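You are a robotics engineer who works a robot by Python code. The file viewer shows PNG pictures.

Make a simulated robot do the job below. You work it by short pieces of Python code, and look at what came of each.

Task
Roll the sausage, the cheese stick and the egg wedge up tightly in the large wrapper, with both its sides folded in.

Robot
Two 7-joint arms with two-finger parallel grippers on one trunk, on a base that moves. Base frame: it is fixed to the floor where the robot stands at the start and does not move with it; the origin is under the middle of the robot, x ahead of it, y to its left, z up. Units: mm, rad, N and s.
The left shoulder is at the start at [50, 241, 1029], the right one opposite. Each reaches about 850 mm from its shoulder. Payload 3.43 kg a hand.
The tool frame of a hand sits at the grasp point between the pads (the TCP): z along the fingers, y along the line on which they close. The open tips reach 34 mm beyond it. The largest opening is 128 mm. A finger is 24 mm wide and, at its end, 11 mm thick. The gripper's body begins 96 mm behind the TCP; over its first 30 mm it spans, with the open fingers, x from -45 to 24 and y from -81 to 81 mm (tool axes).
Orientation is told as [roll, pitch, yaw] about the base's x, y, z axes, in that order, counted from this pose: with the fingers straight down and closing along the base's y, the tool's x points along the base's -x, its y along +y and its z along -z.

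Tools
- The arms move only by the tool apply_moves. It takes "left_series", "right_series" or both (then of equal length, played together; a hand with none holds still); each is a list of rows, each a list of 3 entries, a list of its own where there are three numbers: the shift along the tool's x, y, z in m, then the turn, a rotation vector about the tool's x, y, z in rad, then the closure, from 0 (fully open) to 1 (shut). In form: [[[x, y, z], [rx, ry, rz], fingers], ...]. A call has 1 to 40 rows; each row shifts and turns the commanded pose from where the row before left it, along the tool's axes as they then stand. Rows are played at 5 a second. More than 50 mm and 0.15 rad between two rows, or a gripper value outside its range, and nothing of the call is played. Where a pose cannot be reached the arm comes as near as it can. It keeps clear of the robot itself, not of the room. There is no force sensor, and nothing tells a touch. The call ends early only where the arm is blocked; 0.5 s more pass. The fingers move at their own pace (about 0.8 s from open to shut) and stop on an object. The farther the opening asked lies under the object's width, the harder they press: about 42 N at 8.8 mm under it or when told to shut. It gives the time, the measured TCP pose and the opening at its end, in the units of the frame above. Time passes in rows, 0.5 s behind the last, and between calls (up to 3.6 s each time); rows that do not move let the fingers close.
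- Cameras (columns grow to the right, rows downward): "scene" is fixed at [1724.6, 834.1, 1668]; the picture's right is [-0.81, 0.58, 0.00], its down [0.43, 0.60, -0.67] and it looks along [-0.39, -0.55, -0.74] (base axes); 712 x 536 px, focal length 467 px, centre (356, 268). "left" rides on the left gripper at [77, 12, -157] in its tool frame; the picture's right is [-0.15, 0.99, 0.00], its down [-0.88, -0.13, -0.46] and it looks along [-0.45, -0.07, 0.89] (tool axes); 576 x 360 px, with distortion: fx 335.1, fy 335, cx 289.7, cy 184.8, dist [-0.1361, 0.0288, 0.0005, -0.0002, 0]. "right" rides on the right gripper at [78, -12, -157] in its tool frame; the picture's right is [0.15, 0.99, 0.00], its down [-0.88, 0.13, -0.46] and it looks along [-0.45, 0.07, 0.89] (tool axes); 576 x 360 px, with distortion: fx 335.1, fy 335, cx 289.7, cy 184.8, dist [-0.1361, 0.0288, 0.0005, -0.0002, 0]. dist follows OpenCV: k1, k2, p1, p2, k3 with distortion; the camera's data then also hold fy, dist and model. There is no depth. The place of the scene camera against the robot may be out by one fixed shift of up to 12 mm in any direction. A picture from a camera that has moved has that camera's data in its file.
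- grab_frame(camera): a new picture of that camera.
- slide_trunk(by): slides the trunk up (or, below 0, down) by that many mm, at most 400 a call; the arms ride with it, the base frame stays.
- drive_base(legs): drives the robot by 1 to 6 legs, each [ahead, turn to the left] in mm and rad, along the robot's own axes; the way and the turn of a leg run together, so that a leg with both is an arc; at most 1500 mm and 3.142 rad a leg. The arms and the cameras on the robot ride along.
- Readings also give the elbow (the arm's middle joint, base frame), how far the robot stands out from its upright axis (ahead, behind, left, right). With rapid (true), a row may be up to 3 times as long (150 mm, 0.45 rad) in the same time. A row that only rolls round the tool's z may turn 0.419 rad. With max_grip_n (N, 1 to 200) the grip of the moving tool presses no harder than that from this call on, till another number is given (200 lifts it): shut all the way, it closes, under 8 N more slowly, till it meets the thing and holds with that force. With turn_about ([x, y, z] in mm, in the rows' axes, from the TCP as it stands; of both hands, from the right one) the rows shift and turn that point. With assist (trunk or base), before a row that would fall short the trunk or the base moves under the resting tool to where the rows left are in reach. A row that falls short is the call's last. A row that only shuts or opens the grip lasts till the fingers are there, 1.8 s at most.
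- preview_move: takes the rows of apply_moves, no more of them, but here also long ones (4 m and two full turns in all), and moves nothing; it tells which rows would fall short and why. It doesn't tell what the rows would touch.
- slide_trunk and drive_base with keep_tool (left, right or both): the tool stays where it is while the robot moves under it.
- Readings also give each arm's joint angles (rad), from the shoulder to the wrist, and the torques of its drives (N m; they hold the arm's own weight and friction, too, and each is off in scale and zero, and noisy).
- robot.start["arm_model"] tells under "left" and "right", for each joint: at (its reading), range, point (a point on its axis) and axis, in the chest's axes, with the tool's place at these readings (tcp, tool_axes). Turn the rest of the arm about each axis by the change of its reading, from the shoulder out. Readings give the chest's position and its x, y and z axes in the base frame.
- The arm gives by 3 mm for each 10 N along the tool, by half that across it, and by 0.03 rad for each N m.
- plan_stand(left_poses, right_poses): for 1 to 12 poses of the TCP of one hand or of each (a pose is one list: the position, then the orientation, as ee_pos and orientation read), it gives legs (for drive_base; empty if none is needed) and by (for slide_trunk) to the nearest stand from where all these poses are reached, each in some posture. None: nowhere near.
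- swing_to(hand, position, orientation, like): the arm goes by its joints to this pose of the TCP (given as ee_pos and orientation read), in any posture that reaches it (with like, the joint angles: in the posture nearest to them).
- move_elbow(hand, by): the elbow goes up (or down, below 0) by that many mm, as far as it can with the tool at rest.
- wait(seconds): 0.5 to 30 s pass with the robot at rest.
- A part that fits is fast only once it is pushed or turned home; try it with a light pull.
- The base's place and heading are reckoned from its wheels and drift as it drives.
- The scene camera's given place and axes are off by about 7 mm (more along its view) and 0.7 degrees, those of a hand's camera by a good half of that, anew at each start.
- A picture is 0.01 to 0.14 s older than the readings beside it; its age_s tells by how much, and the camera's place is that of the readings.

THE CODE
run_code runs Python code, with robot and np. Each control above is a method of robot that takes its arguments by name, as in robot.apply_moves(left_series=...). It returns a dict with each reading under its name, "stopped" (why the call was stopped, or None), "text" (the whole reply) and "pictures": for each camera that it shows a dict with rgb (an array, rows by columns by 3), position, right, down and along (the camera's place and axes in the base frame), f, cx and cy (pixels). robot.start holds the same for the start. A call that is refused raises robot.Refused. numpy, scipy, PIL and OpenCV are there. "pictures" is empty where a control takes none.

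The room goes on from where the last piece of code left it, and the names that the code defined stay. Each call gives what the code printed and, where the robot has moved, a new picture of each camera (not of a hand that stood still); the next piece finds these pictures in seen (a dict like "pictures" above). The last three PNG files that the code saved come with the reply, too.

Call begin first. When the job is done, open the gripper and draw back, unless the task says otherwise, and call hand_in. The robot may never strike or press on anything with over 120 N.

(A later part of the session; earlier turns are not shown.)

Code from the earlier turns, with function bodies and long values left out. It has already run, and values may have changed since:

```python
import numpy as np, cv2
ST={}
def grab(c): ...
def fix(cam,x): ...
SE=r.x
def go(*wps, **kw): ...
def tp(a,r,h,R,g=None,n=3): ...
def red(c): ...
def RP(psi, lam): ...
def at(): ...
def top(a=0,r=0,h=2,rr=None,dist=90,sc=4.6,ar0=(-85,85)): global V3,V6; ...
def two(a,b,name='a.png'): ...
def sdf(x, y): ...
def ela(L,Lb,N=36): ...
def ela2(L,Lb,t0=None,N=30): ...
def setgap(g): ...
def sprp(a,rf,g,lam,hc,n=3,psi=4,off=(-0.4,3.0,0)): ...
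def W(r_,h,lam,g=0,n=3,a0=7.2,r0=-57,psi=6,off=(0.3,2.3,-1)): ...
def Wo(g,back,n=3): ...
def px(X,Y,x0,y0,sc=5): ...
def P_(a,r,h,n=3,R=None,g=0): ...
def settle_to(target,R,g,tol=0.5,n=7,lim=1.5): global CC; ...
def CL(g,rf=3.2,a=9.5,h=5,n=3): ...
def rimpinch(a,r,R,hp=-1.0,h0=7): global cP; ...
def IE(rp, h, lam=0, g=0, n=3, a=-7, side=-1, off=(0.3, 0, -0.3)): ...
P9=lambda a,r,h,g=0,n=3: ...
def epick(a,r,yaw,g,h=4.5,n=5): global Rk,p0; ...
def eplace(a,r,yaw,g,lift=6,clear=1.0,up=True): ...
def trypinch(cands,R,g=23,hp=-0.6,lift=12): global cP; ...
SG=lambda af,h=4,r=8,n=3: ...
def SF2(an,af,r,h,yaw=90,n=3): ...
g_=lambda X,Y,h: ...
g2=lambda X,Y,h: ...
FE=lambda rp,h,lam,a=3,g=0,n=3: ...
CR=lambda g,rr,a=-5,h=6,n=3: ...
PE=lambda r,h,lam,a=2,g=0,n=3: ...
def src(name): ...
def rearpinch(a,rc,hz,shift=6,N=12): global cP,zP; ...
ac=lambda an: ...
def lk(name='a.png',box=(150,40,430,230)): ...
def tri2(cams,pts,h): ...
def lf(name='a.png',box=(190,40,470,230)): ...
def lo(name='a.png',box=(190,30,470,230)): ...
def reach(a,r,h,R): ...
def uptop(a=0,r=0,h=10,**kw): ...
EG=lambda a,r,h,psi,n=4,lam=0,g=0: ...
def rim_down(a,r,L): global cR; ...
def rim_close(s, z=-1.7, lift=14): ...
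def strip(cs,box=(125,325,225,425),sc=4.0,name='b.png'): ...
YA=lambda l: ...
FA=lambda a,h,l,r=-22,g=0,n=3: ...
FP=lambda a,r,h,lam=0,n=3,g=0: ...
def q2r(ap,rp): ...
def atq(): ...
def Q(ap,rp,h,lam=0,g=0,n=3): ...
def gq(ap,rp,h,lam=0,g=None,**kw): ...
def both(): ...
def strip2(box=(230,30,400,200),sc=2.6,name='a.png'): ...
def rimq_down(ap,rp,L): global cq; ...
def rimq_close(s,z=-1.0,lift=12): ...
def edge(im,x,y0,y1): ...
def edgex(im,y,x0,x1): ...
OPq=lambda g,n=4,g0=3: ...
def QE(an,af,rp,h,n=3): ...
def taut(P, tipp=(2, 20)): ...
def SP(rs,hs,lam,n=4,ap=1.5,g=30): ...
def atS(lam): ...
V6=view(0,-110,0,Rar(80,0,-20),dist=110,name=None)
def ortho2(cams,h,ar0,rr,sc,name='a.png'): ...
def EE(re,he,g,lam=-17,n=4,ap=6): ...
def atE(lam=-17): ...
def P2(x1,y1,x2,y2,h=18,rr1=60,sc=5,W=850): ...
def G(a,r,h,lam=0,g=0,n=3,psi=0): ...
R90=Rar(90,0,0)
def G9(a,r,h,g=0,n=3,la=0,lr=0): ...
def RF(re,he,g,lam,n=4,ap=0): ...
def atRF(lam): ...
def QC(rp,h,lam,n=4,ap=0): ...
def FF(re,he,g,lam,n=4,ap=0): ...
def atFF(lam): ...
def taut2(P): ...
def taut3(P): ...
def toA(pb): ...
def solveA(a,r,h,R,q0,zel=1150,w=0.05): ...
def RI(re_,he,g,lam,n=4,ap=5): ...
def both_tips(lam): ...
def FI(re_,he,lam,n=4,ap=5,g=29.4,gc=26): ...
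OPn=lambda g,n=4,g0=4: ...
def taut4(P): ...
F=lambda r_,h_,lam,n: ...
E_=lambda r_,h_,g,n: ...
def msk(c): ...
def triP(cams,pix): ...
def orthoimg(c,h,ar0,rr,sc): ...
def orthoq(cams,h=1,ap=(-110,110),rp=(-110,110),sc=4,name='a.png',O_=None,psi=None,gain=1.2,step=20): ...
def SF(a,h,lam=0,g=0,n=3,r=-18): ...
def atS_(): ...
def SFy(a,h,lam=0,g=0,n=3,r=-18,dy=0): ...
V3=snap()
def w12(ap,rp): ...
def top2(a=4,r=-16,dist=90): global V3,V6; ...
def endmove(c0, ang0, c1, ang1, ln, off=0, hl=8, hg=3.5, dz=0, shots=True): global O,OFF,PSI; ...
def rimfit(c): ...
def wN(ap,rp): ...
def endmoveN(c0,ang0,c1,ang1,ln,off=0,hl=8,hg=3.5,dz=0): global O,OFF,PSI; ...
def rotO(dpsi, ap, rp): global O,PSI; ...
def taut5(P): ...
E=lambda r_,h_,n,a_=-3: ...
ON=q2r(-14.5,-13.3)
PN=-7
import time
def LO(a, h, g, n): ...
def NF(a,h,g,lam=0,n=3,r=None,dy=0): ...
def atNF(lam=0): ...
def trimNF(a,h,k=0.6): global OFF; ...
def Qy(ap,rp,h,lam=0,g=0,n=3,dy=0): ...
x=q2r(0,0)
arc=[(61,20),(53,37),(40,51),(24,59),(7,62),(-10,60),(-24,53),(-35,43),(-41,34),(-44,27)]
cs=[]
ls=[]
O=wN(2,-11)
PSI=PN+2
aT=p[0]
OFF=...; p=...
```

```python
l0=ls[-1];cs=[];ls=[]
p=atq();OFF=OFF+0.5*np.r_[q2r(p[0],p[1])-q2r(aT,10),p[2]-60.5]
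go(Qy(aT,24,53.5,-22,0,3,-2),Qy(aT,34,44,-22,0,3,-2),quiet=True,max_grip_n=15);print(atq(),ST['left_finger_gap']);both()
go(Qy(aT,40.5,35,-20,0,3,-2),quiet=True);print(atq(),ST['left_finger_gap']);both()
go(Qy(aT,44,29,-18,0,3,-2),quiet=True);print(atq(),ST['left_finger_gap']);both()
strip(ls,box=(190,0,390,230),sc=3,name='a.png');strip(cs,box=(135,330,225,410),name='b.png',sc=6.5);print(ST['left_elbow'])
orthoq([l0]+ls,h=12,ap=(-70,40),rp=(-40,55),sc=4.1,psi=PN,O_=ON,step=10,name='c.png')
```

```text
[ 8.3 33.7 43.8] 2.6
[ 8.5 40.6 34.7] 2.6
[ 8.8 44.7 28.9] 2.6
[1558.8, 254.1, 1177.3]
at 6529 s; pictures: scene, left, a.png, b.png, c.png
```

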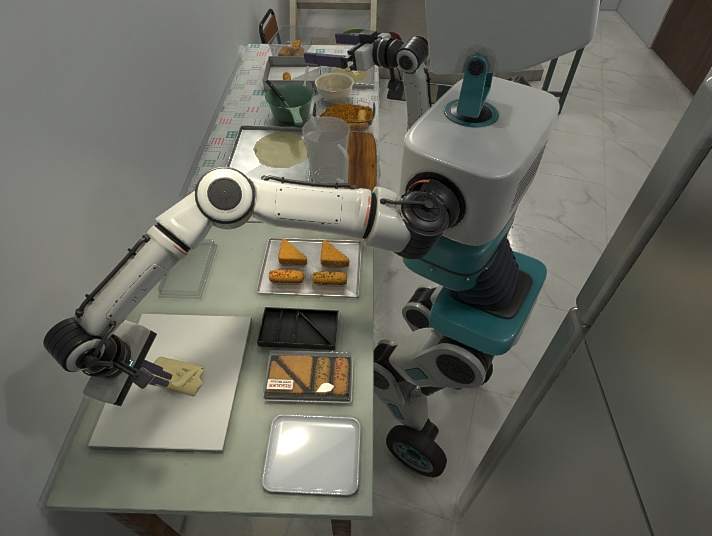

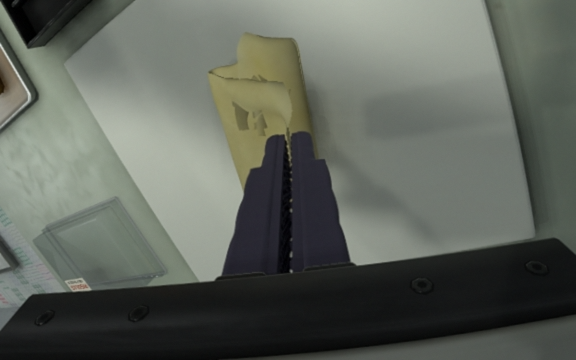

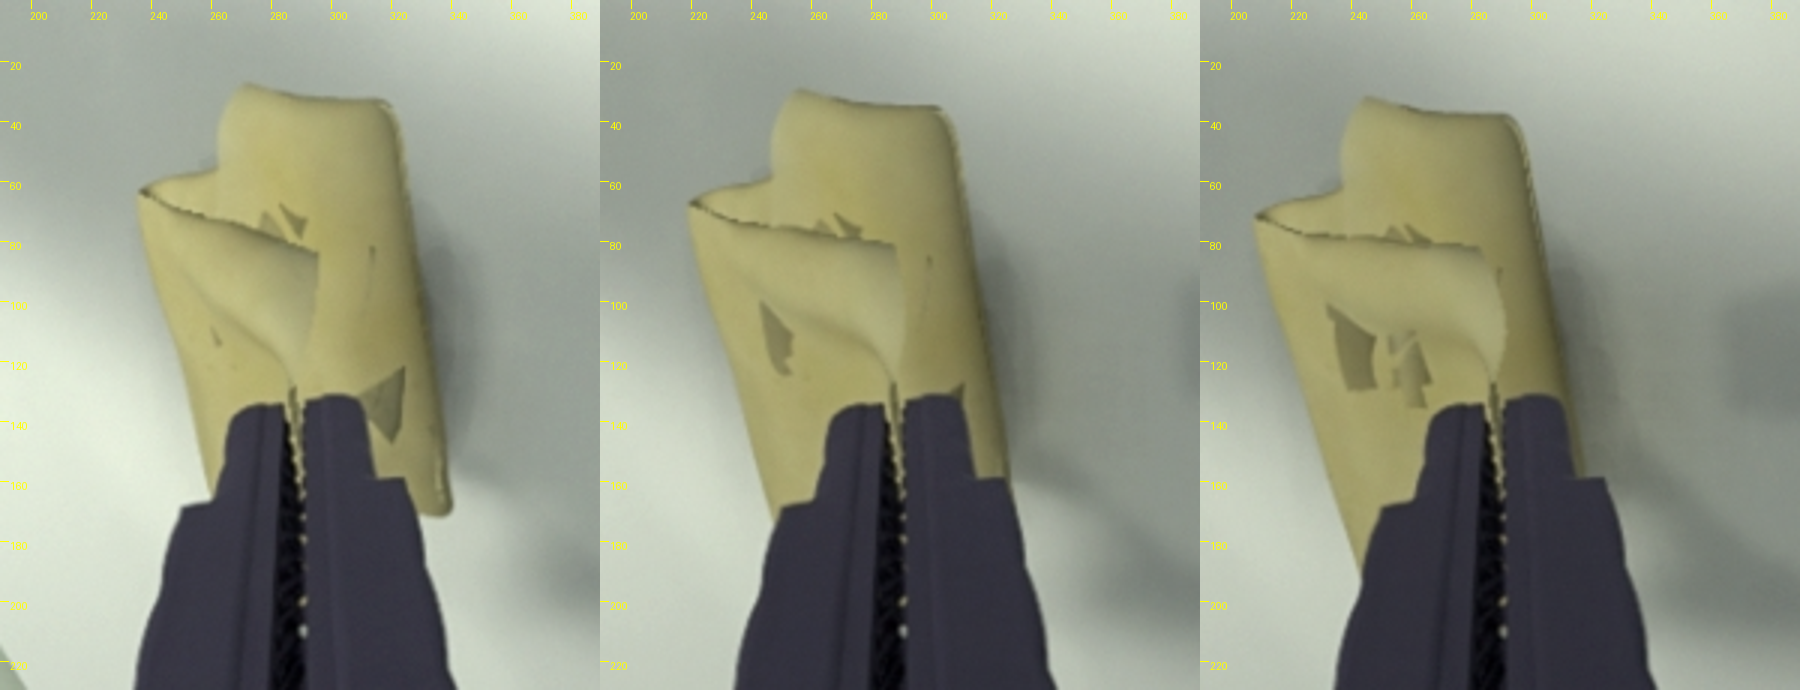

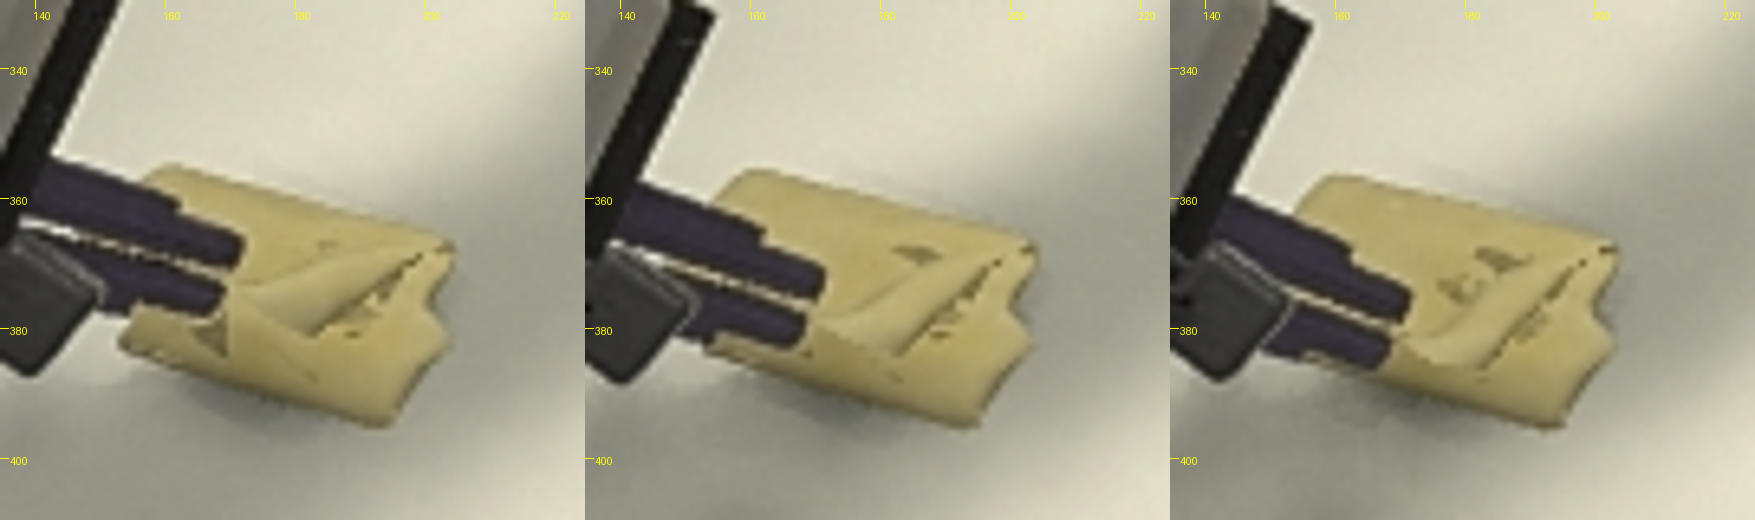

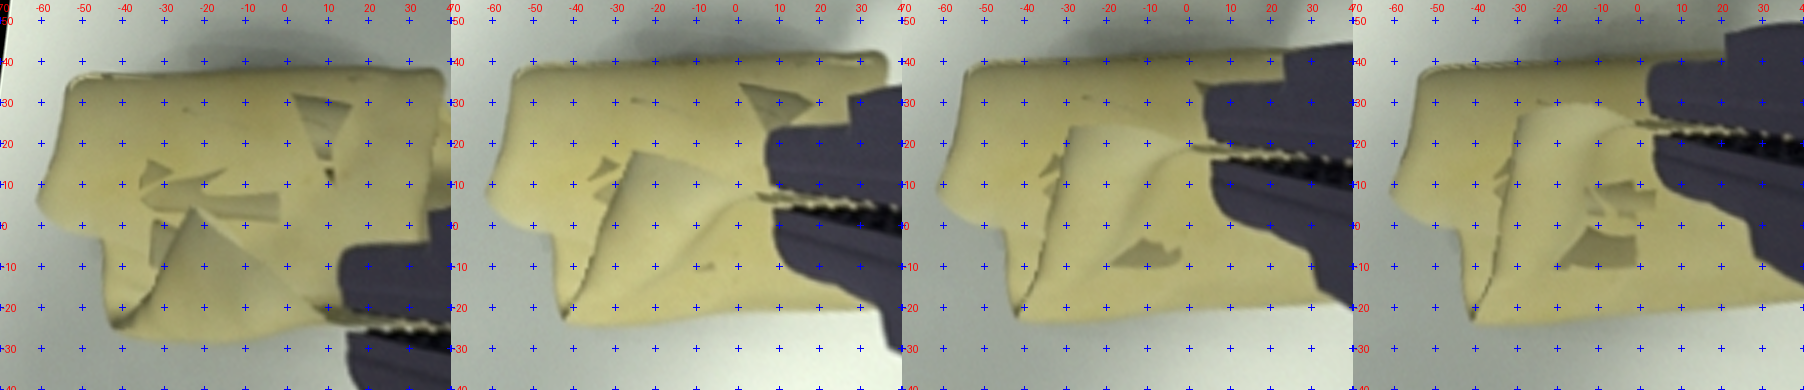

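```python
cs=[];ls=[]
go(Qy(aT,50,26,-14,0,3,-4),quiet=True,max_grip_n=15);print(atq(),ST['left_finger_gap']);both()
go(Qy(aT,55,23,-10,0,3,-4),quiet=True);print(atq(),ST['left_finger_gap']);both()
go(Qy(aT,59,20,-6,0,3,-4),quiet=True);print(atq(),ST['left_finger_gap']);both()
strip(ls,box=(170,0,370,230),sc=3,name='a.png');strip(cs,box=(135,330,225,410),name='b.png',sc=6.5);print(ST['left_elbow'])
orthoq(ls,h=14,ap=(-70,60),rp=(-40,60),sc=4.6,psi=PN,O_=ON,step=10,name='c.png')
```

```text
[ 8.3 51.7 25. ] 2.6
[ 8.8 55.2 22.8] 2.6
[ 7.9 58.6 19.9] 2.6
[1524.1, 219.1, 1188.5]
at 6532 s; pictures: scene, left, a.png, b.png, c.png
```

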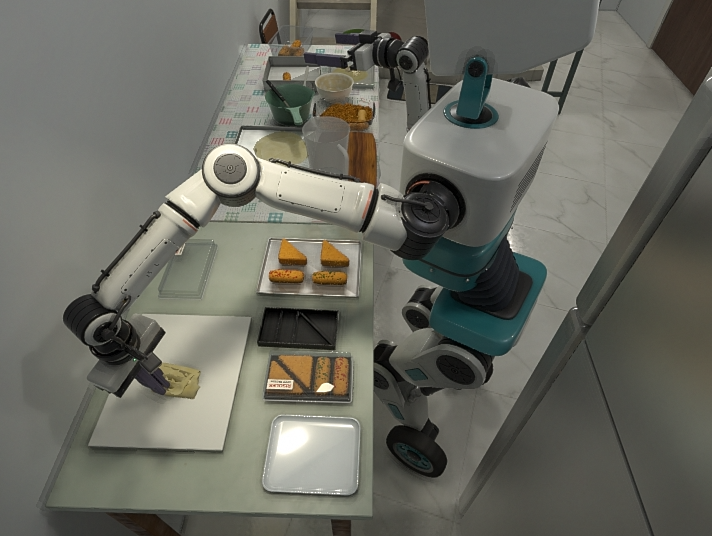

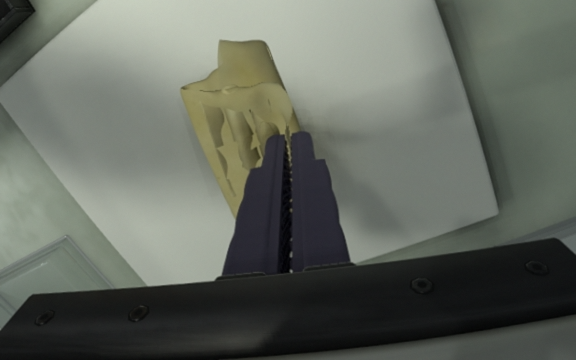

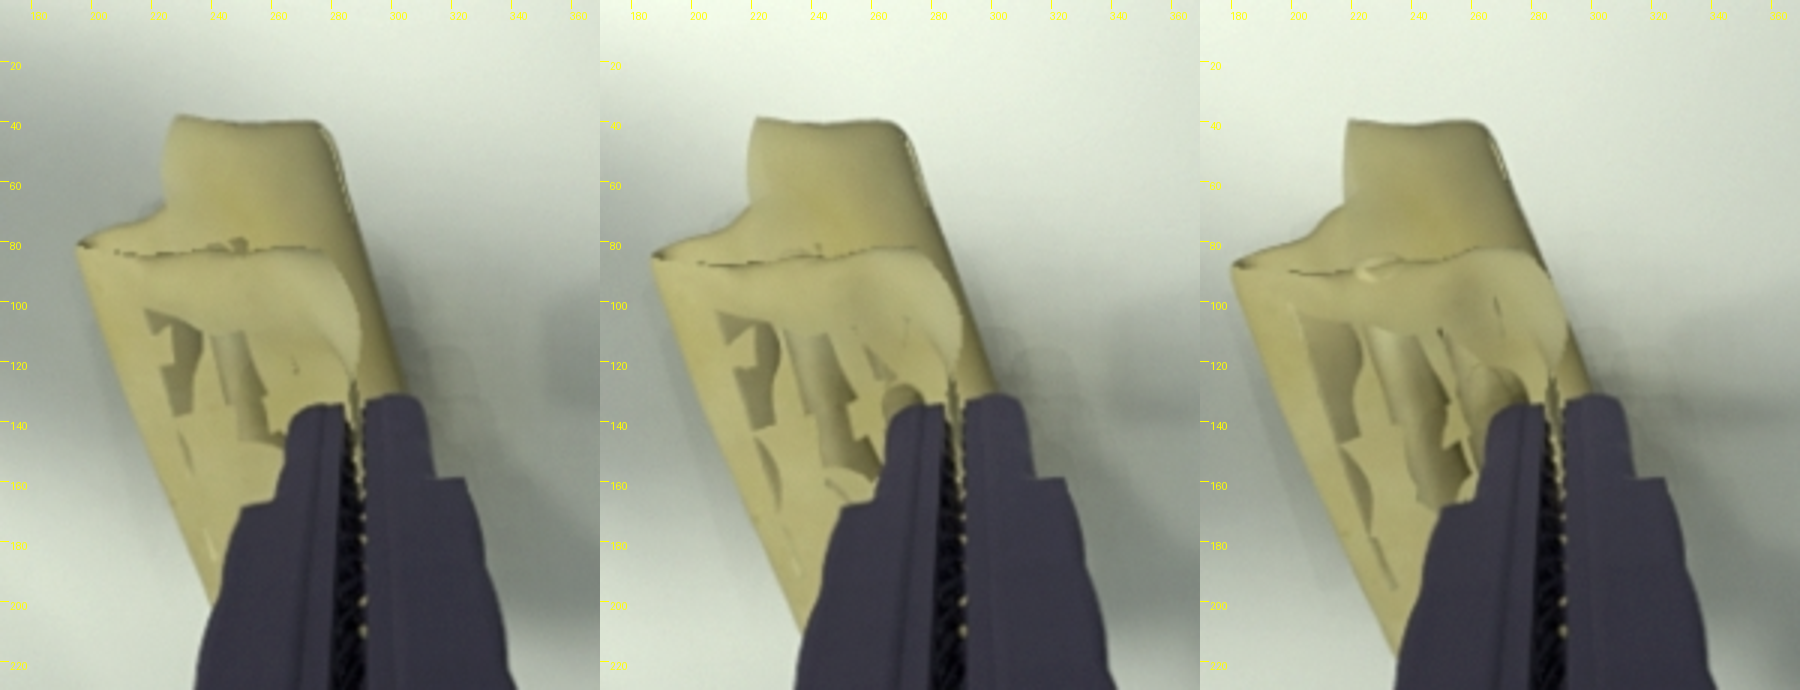

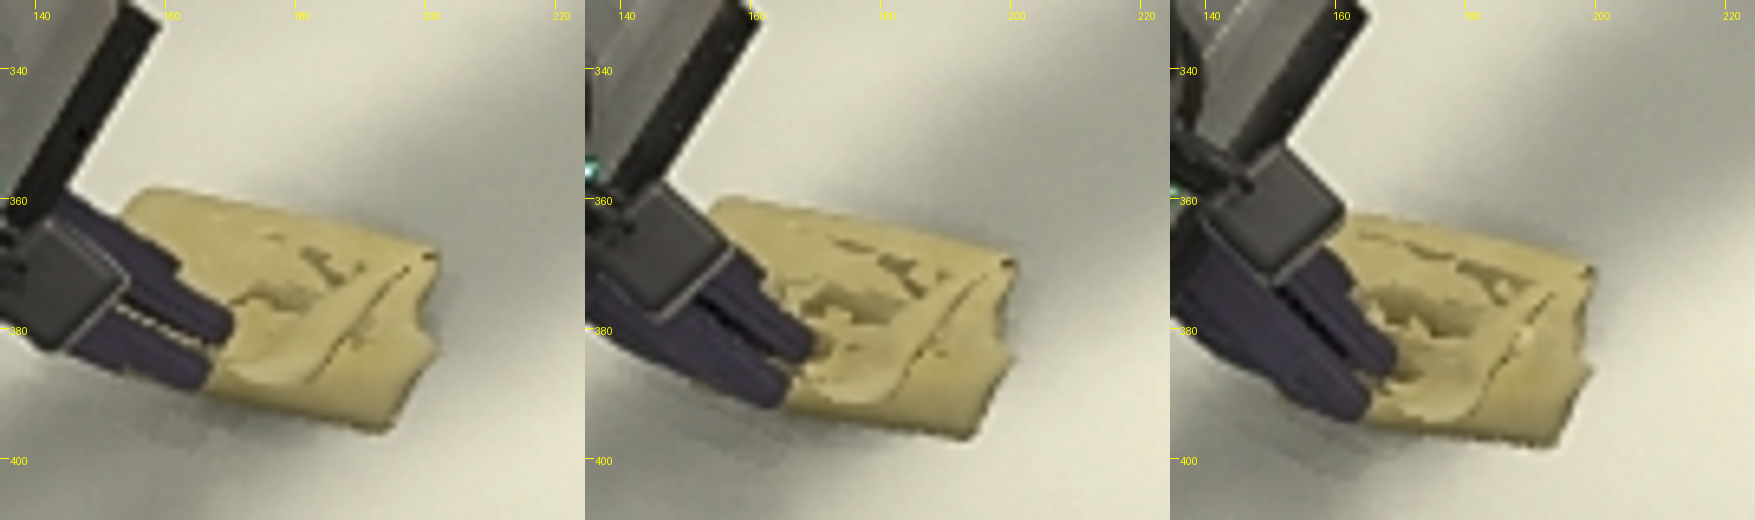

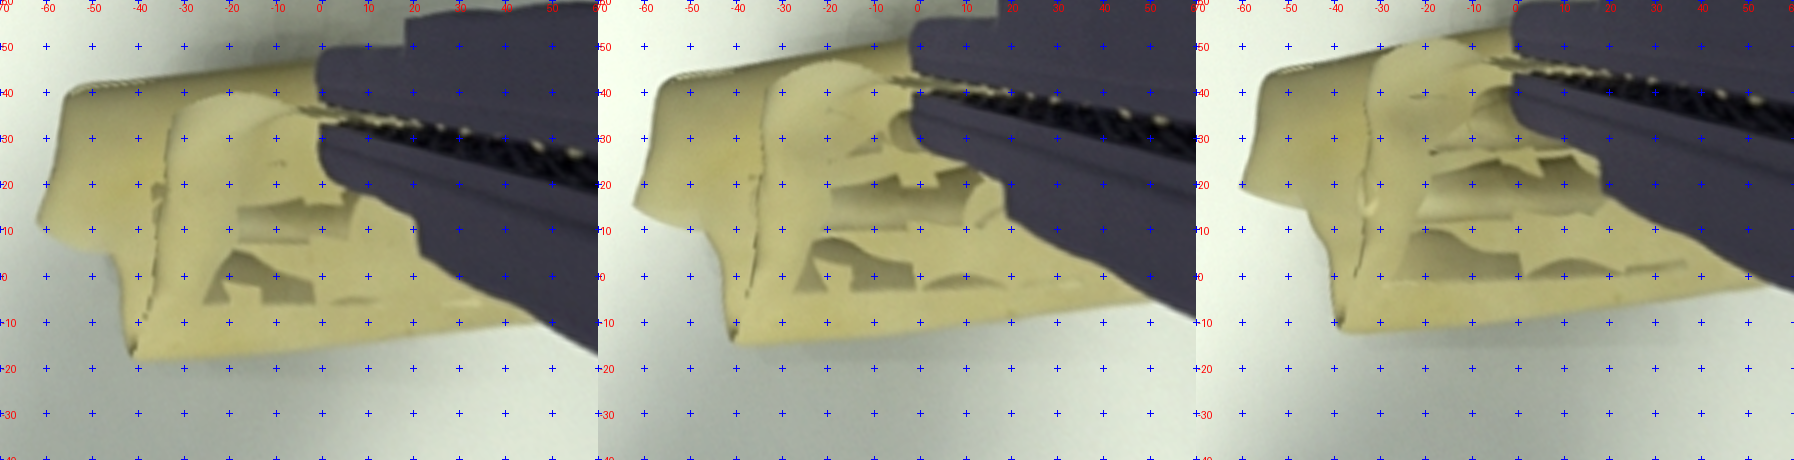

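```python
cs=[];ls=[]
go(Qy(aT,63,20.5,-4,10,3,-4),Qy(aT,63,20.5,-4,10,2,-4),quiet=True,max_grip_n=200);print(atq(),ST['left_finger_gap']);both()
go(Qy(aT,72,21.5,-4,10,3,-4),Qy(aT,84,21,-4,10,3,-4),Qy(aT,92,24,-4,10,2,-4),quiet=True);both()
go(Qy(aT,92,55,0,10,4,-4),quiet=True);both()
strip(cs,box=(135,330,225,420),name='b.png',sc=6.5)
top2(-6,0);orthoq([V3,V6,fix(grab('scene'),SE)],h=14,ap=(-75,75),rp=(-35,85),sc=4,psi=PN,O_=ON,step=10)
```

```text
[ 8.1 62.9 20.2] 9.6
at 6543 s; pictures: scene, left, b.png, a.png
```

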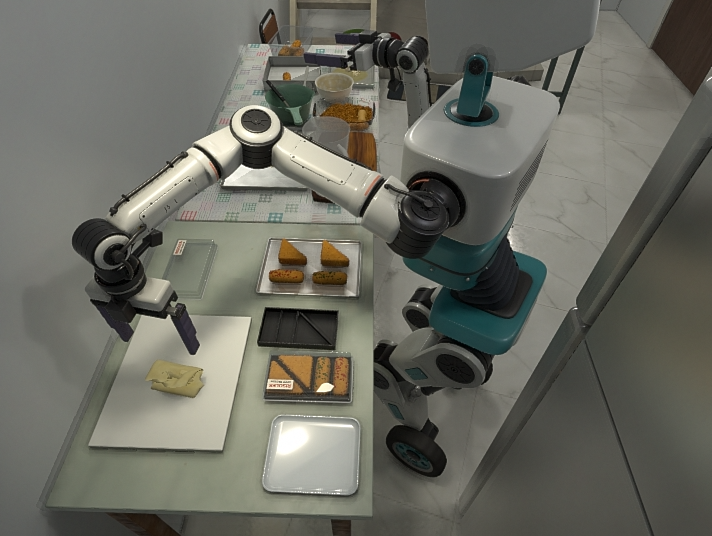

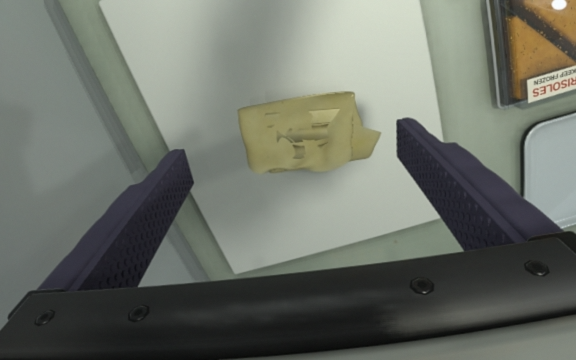

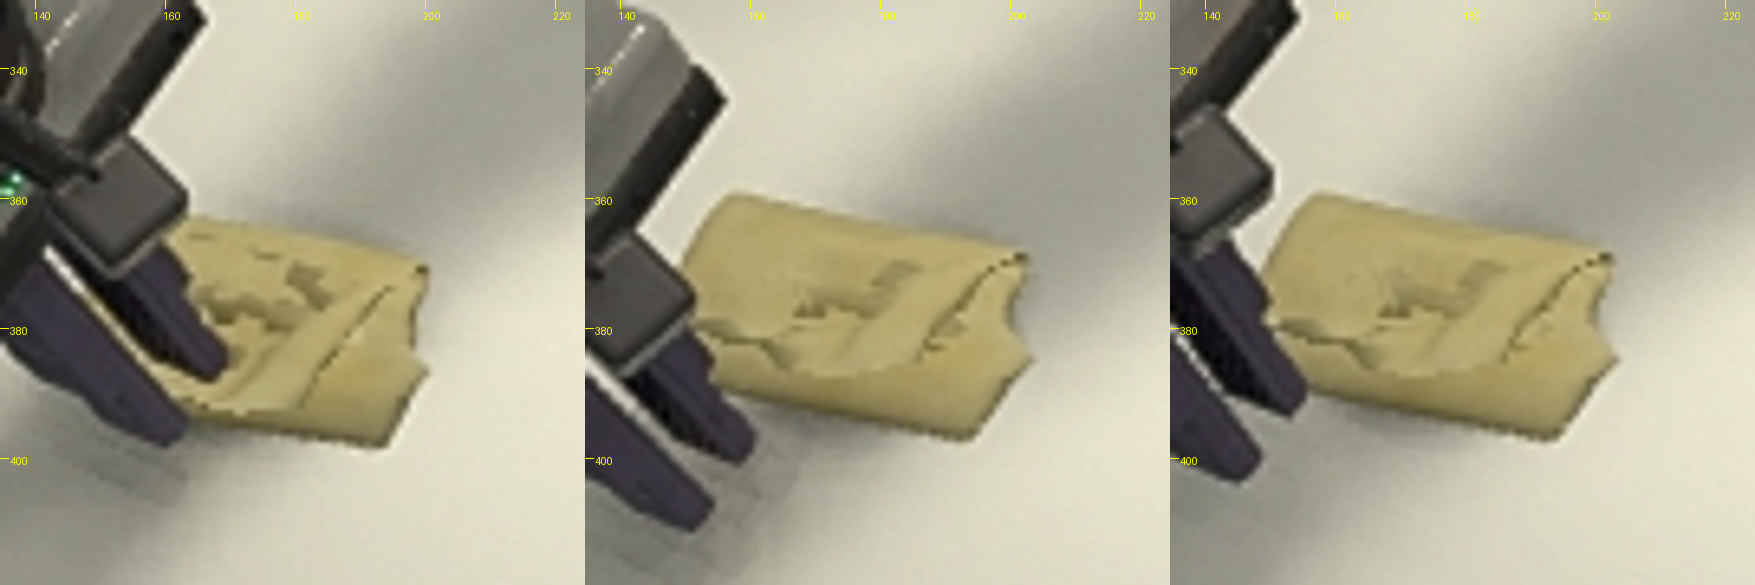

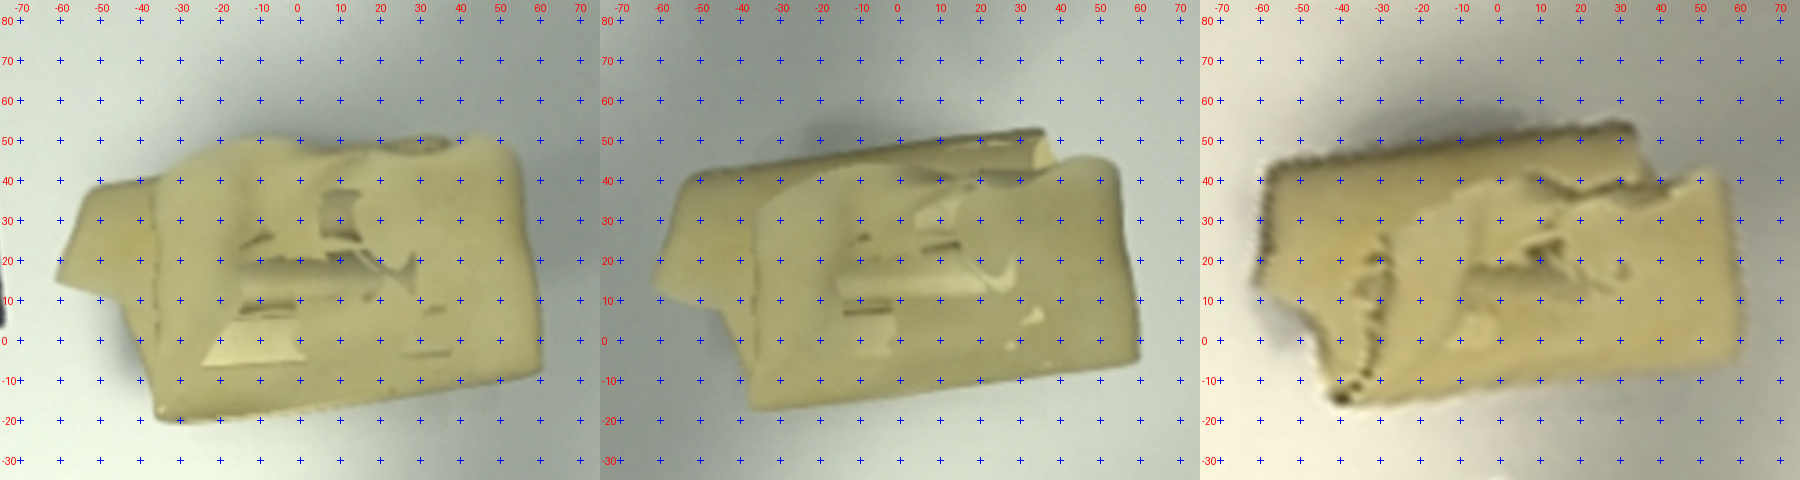

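```python
O=wN(2,17.5);PSI=PN+4;L=12;l=np.radians(L);A=-5
def FL(r,h,g,lam,n=3,gc=None):
    l=np.radians(lam);return Q(A,r+g/2*np.cos(l),h+g/2*np.sin(l),lam,g if gc is None else gc,n)
def RL(r,h,g,lam,n=3,gc=None):
    l=np.radians(lam);return Q(A,r-g/2*np.cos(l),h-g/2*np.sin(l),lam,g if gc is None else gc,n)
x=q2r(A,0)
go(tp(x[0],x[1],90,R90,74,4),quiet=True,max_grip_n=200,astep=0.14)
go(tp(x[0],x[1],60,RP(PSI,L),74,7),quiet=True,astep=0.14);setgap(74);print(ST['left_elbow'])
gq(A,-2,36,L,74,n=3,it=2);gq(A,-1,22,L,74,n=3,it=2)
cs=[];ls=[]
go(FL(-36,4,74,L,3),quiet=True);both_tips(L);both()
go(FL(-31,3.2,62,L,4),quiet=True,max_grip_n=3);both_tips(L);both()
go(FL(-26,3.2,52,L,4),FL(-26,3.2,52,L,1),quiet=True);both_tips(L);both()
strip(ls,box=(190,10,390,250),sc=3,name='a.png');strip(cs,box=(135,330,225,420),name='b.png',sc=6.5)
```

```text
gap set 74.0
[1433.8, 151.0, 1206.2]
at [-11.6  -2.1  35.4] off [8.2 8.9 2.4] gap 74.0
 q [-4.9 -2.3 35.4]
at [-12.9  -1.4  23.9] off [8.3 9.3 3.1] gap 74.0
 q [-6.3 -1.7 23.9]
a -4.7 front [-36.4   3.6] rear [36. 19.] gap 74.0 elbow z 1181.9
a -4.1 front [-29.6   2.9] rear [30.  15.5] gap 61.0 elbow z 1181.9
a -4.1 front [-25.8   2.2] rear [25. 13.] gap 52.0 elbow z 1180.4
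at 6557 s; pictures: scene, left, a.png, b.png
```

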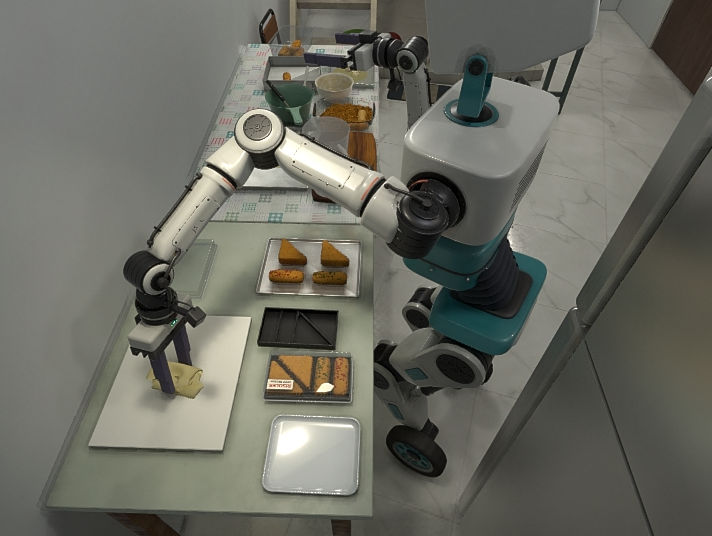

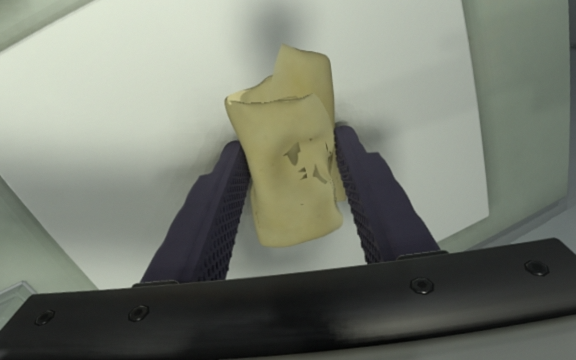

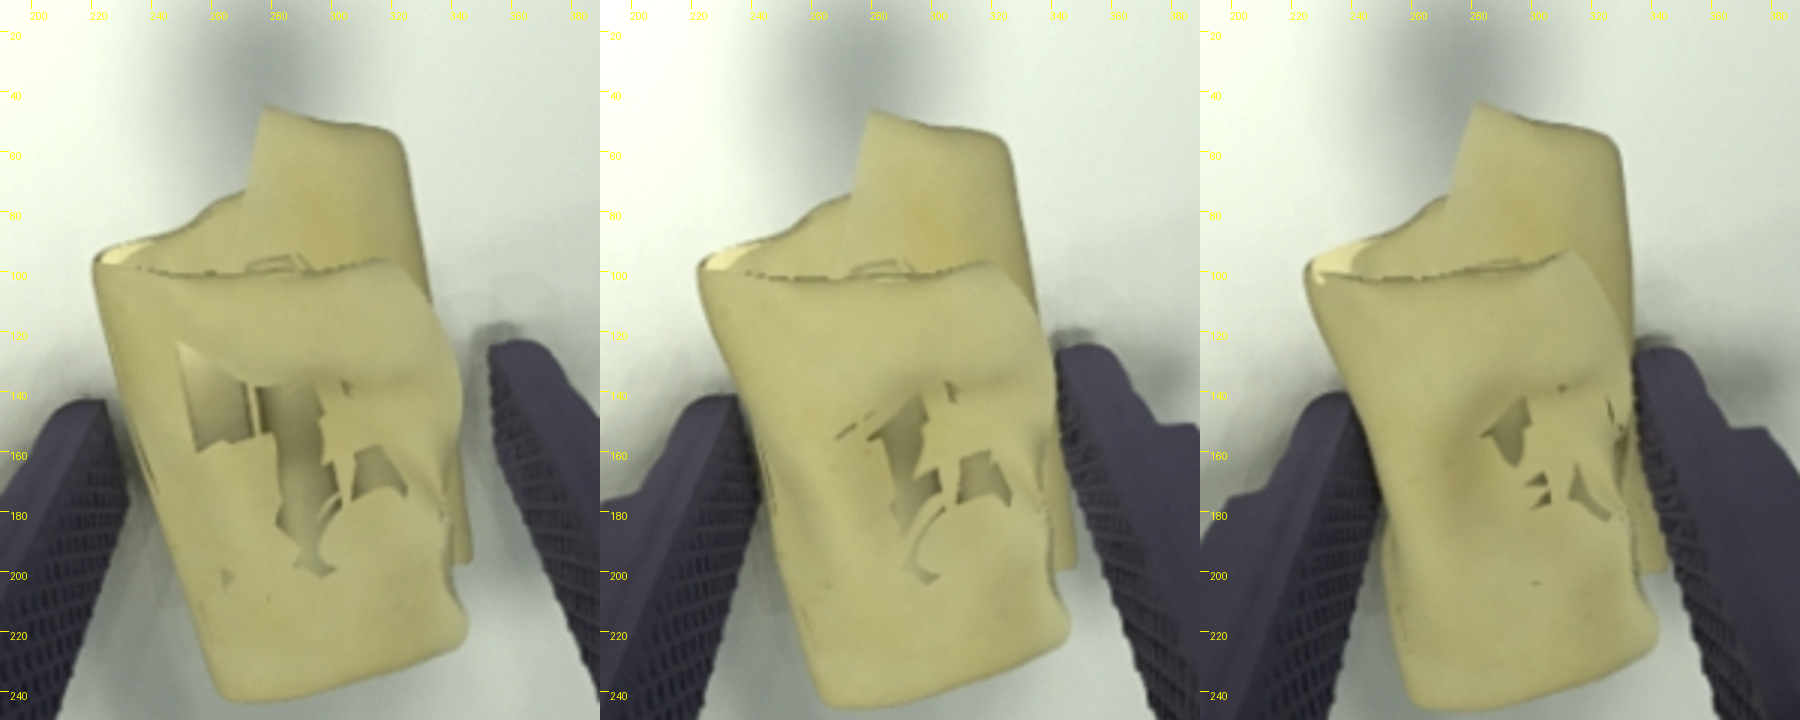

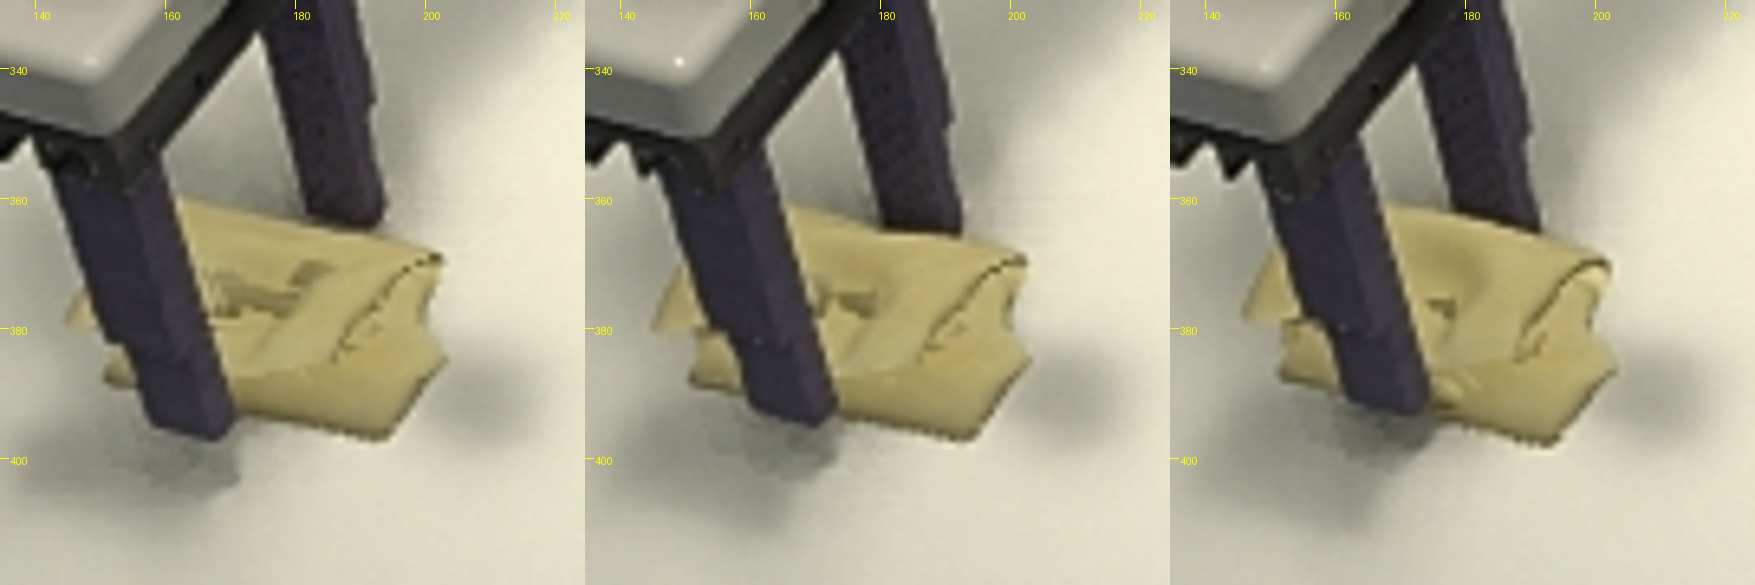

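```python
cs=[];ls=[];L=9
go(FL(-23,2.6,45,L,4),FL(-23,2.6,45,L,1),quiet=True,max_grip_n=3);both_tips(L);both()
go(FL(-20,2.6,39,L,4),FL(-20,2.6,39,L,2),quiet=True);both_tips(L);both()
go(FL(-18,2.6,34,L,4,32),FL(-18,2.6,34,L,2,32),quiet=True);both_tips(L);both()
strip(ls,box=(190,10,390,250),sc=3,name='a.png');strip(cs,box=(135,330,225,420),name='b.png',sc=6.5)
```

```text
a -5.6 front [-23.1   3. ] rear [21.7 10. ] gap 45.3 elbow z 1186.3
a -5.6 front [-21.4   3. ] rear [20.4  9.6] gap 42.4 elbow z 1184.1
a -5.2 front [-21.3   2. ] rear [20.3  8.6] gap 42.2 elbow z 1184.1
at 6563 s; pictures: scene, left, a.png, b.png
```

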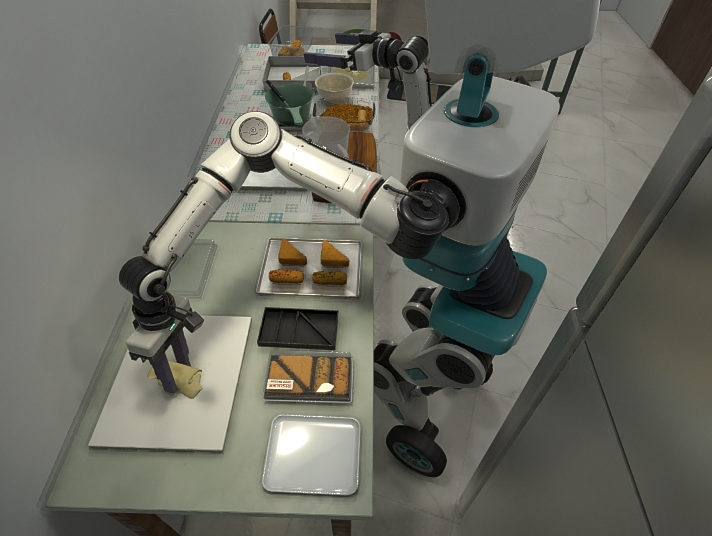

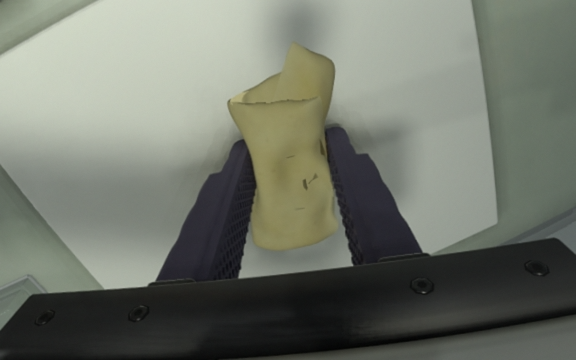

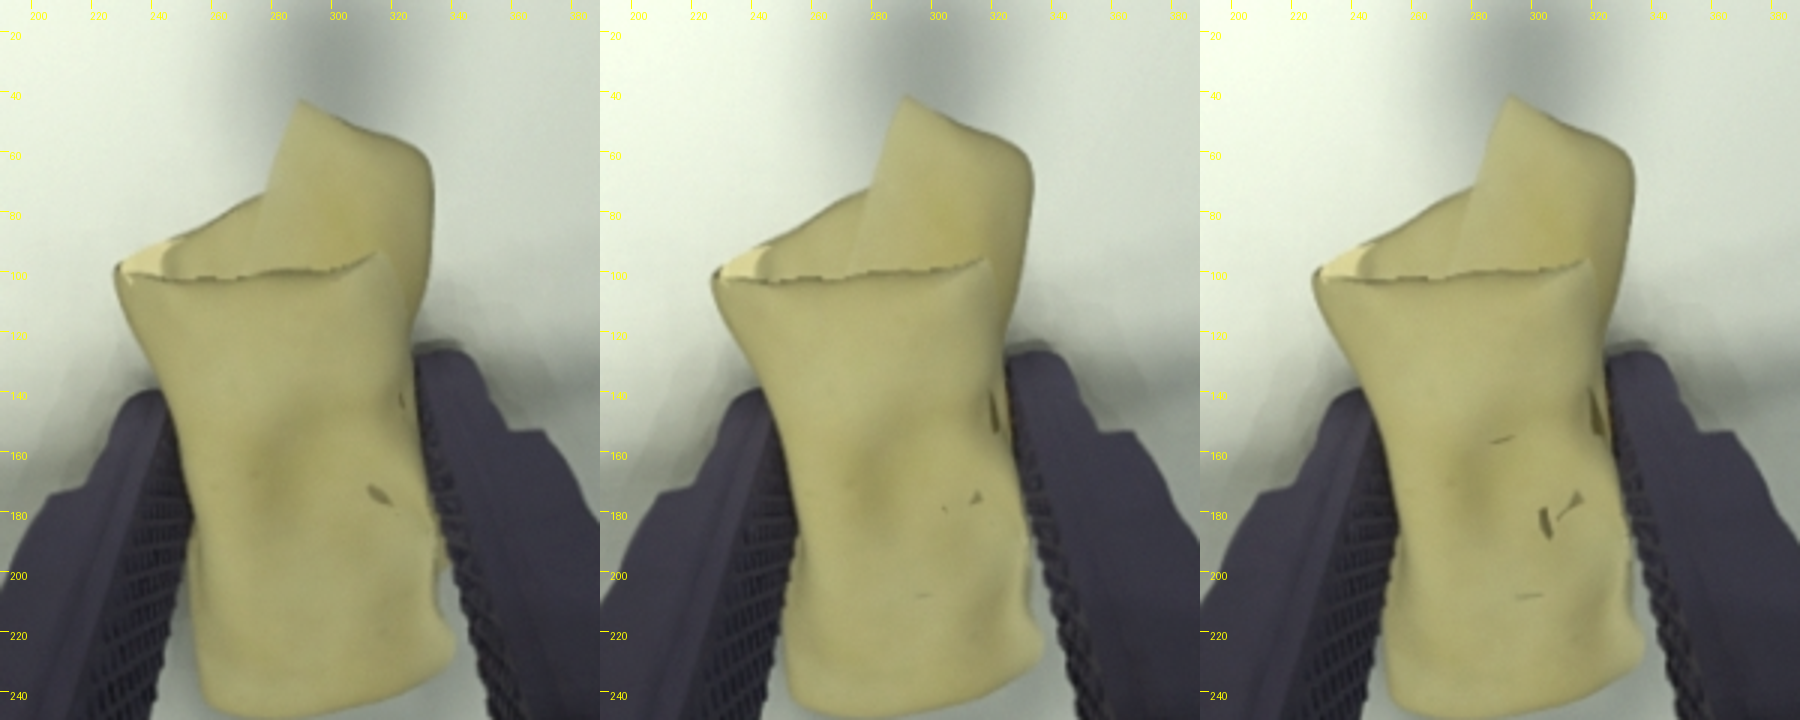

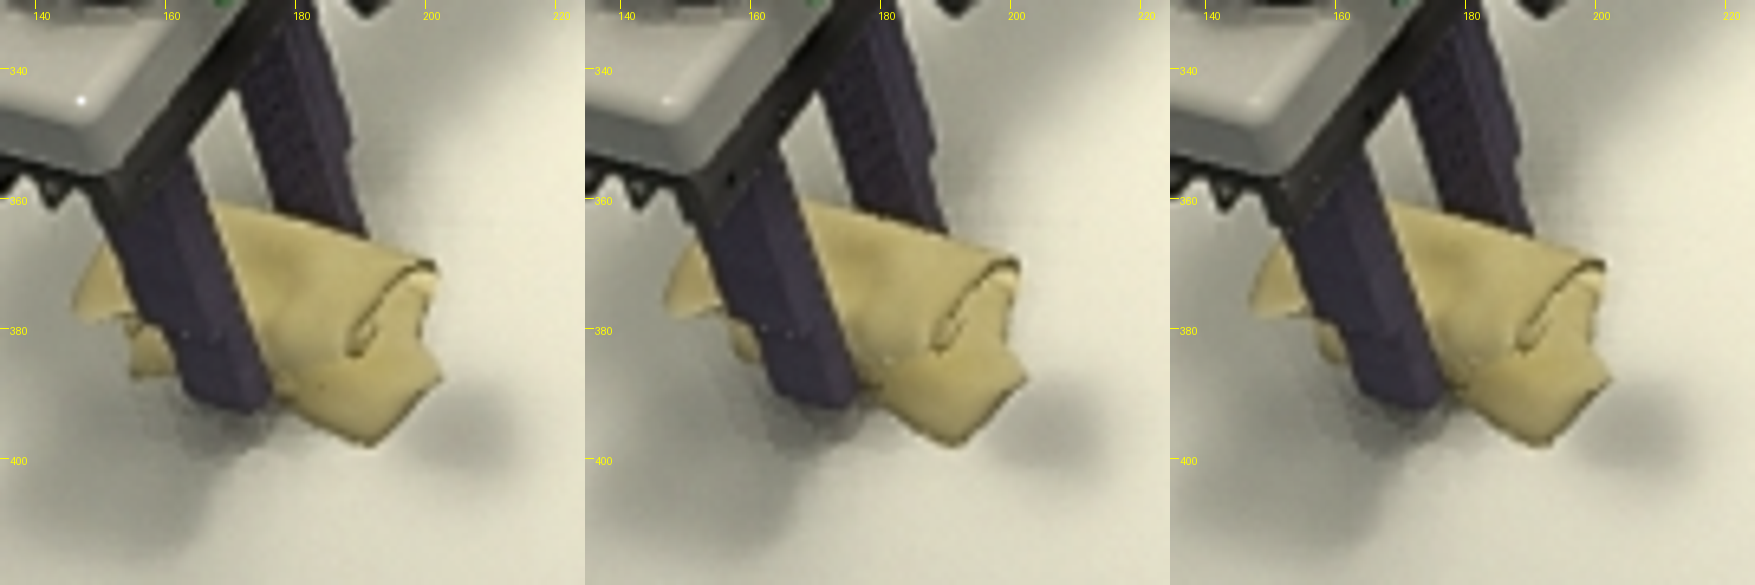

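```python
cs=[];ls=[]
go(Q(A,-0.5,3.6,4,30,4),quiet=True,max_grip_n=3);both_tips(4);both()
go(Q(A,-1,1.6,-1,28,4),Q(A,-1,1.6,-1,28,3),quiet=True);both_tips(-1);both()
strip(ls,box=(190,10,390,250),sc=3,name='a.png');strip(cs,box=(135,330,225,420),name='b.png',sc=6.5)
```

```text
a -5.1 front [-20.1   1.3] rear [21.3  4.1] gap 41.5 elbow z 1192.5
a -5.9 front [-15.2   2.2] rear [16.   1.6] gap 31.2 elbow z 1189.2
at 6567 s; pictures: scene, left, a.png, b.png
```

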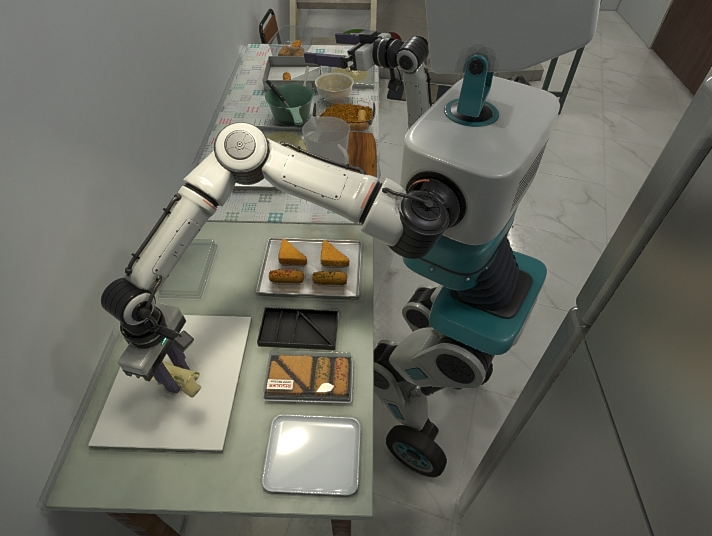

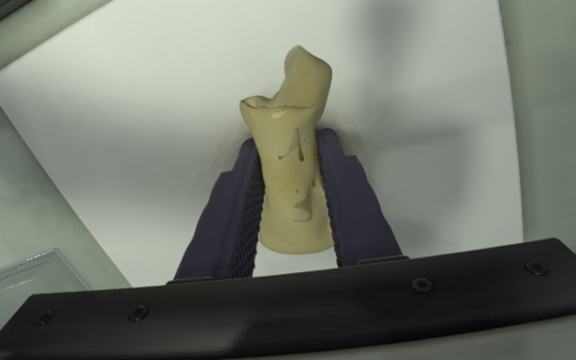

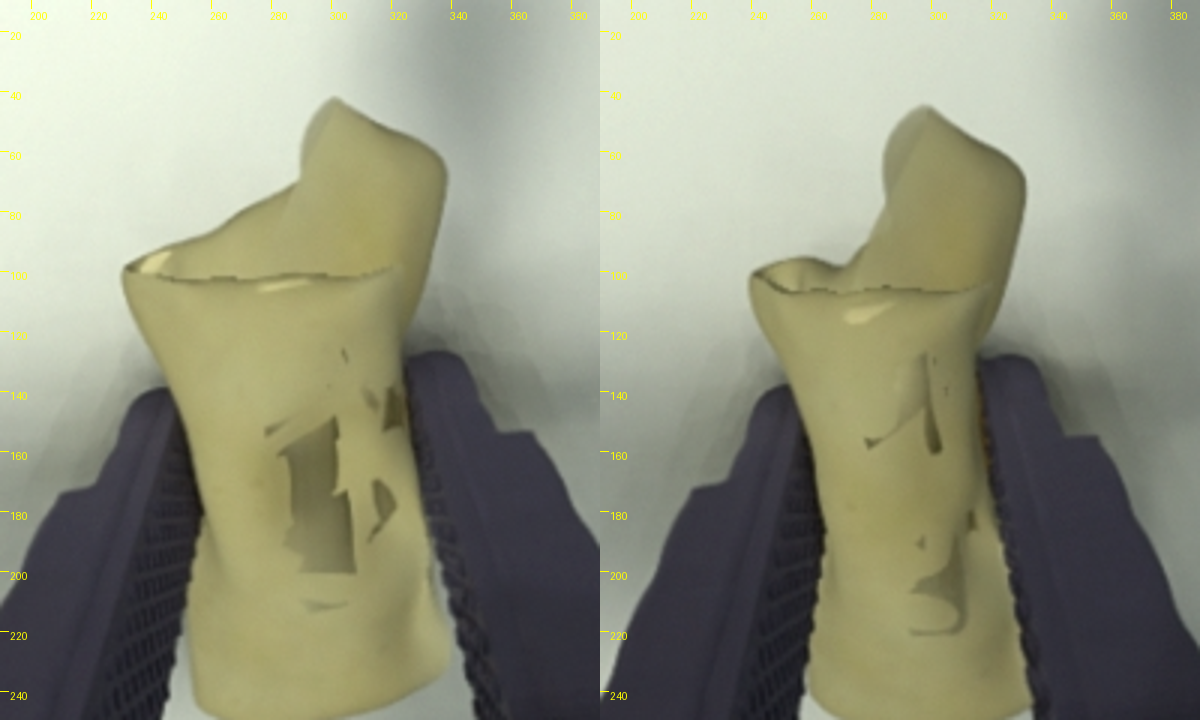

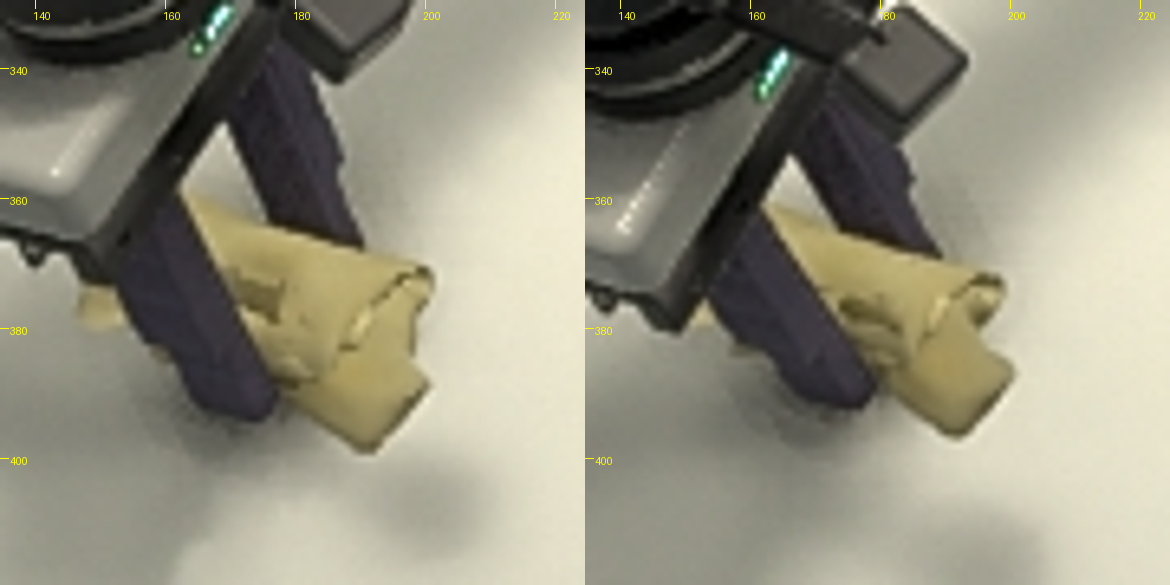

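```python
cs=[];ls=[]
go(RL(16,3.6,31.2,-14,4,27),quiet=True,max_grip_n=3);both_tips(-14);both()
go(RL(16,3.4,40,-12,4),quiet=True,max_grip_n=20);both_tips(-12);both()
go(RL(16,3.2,54,-9,4),RL(17,3.2,64,-8,3),quiet=True);both_tips(-8);both()
go(RL(27,3.5,74,-6,4),quiet=True);both_tips(-6);both()
strip(ls,box=(190,10,390,270),sc=2.3,name='a.png');strip(cs,box=(135,330,225,420),name='b.png',sc=5)
orthoq([ls[-1],cs[-1]],h=14,ap=(-75,75),rp=(-55,55),sc=6,psi=PSI,O_=O,step=10,name='c.png')
```

```text
a -4.6 front [-12.2   9.4] rear [14.2  2.8] gap 27.3 elbow z 1185.5
a -5.3 front [-22.9  10.5] rear [16.3  2.1] gap 40.1 elbow z 1189.1
a -5.3 front [-44.9  12.2] rear [18.7  3.2] gap 64.2 elbow z 1199.4
a -4.3 front [-46.4  10.3] rear [27.6  2.5] gap 74.5 elbow z 1195.5
at 6573 s; pictures: scene, left, a.png, b.png, c.png
```

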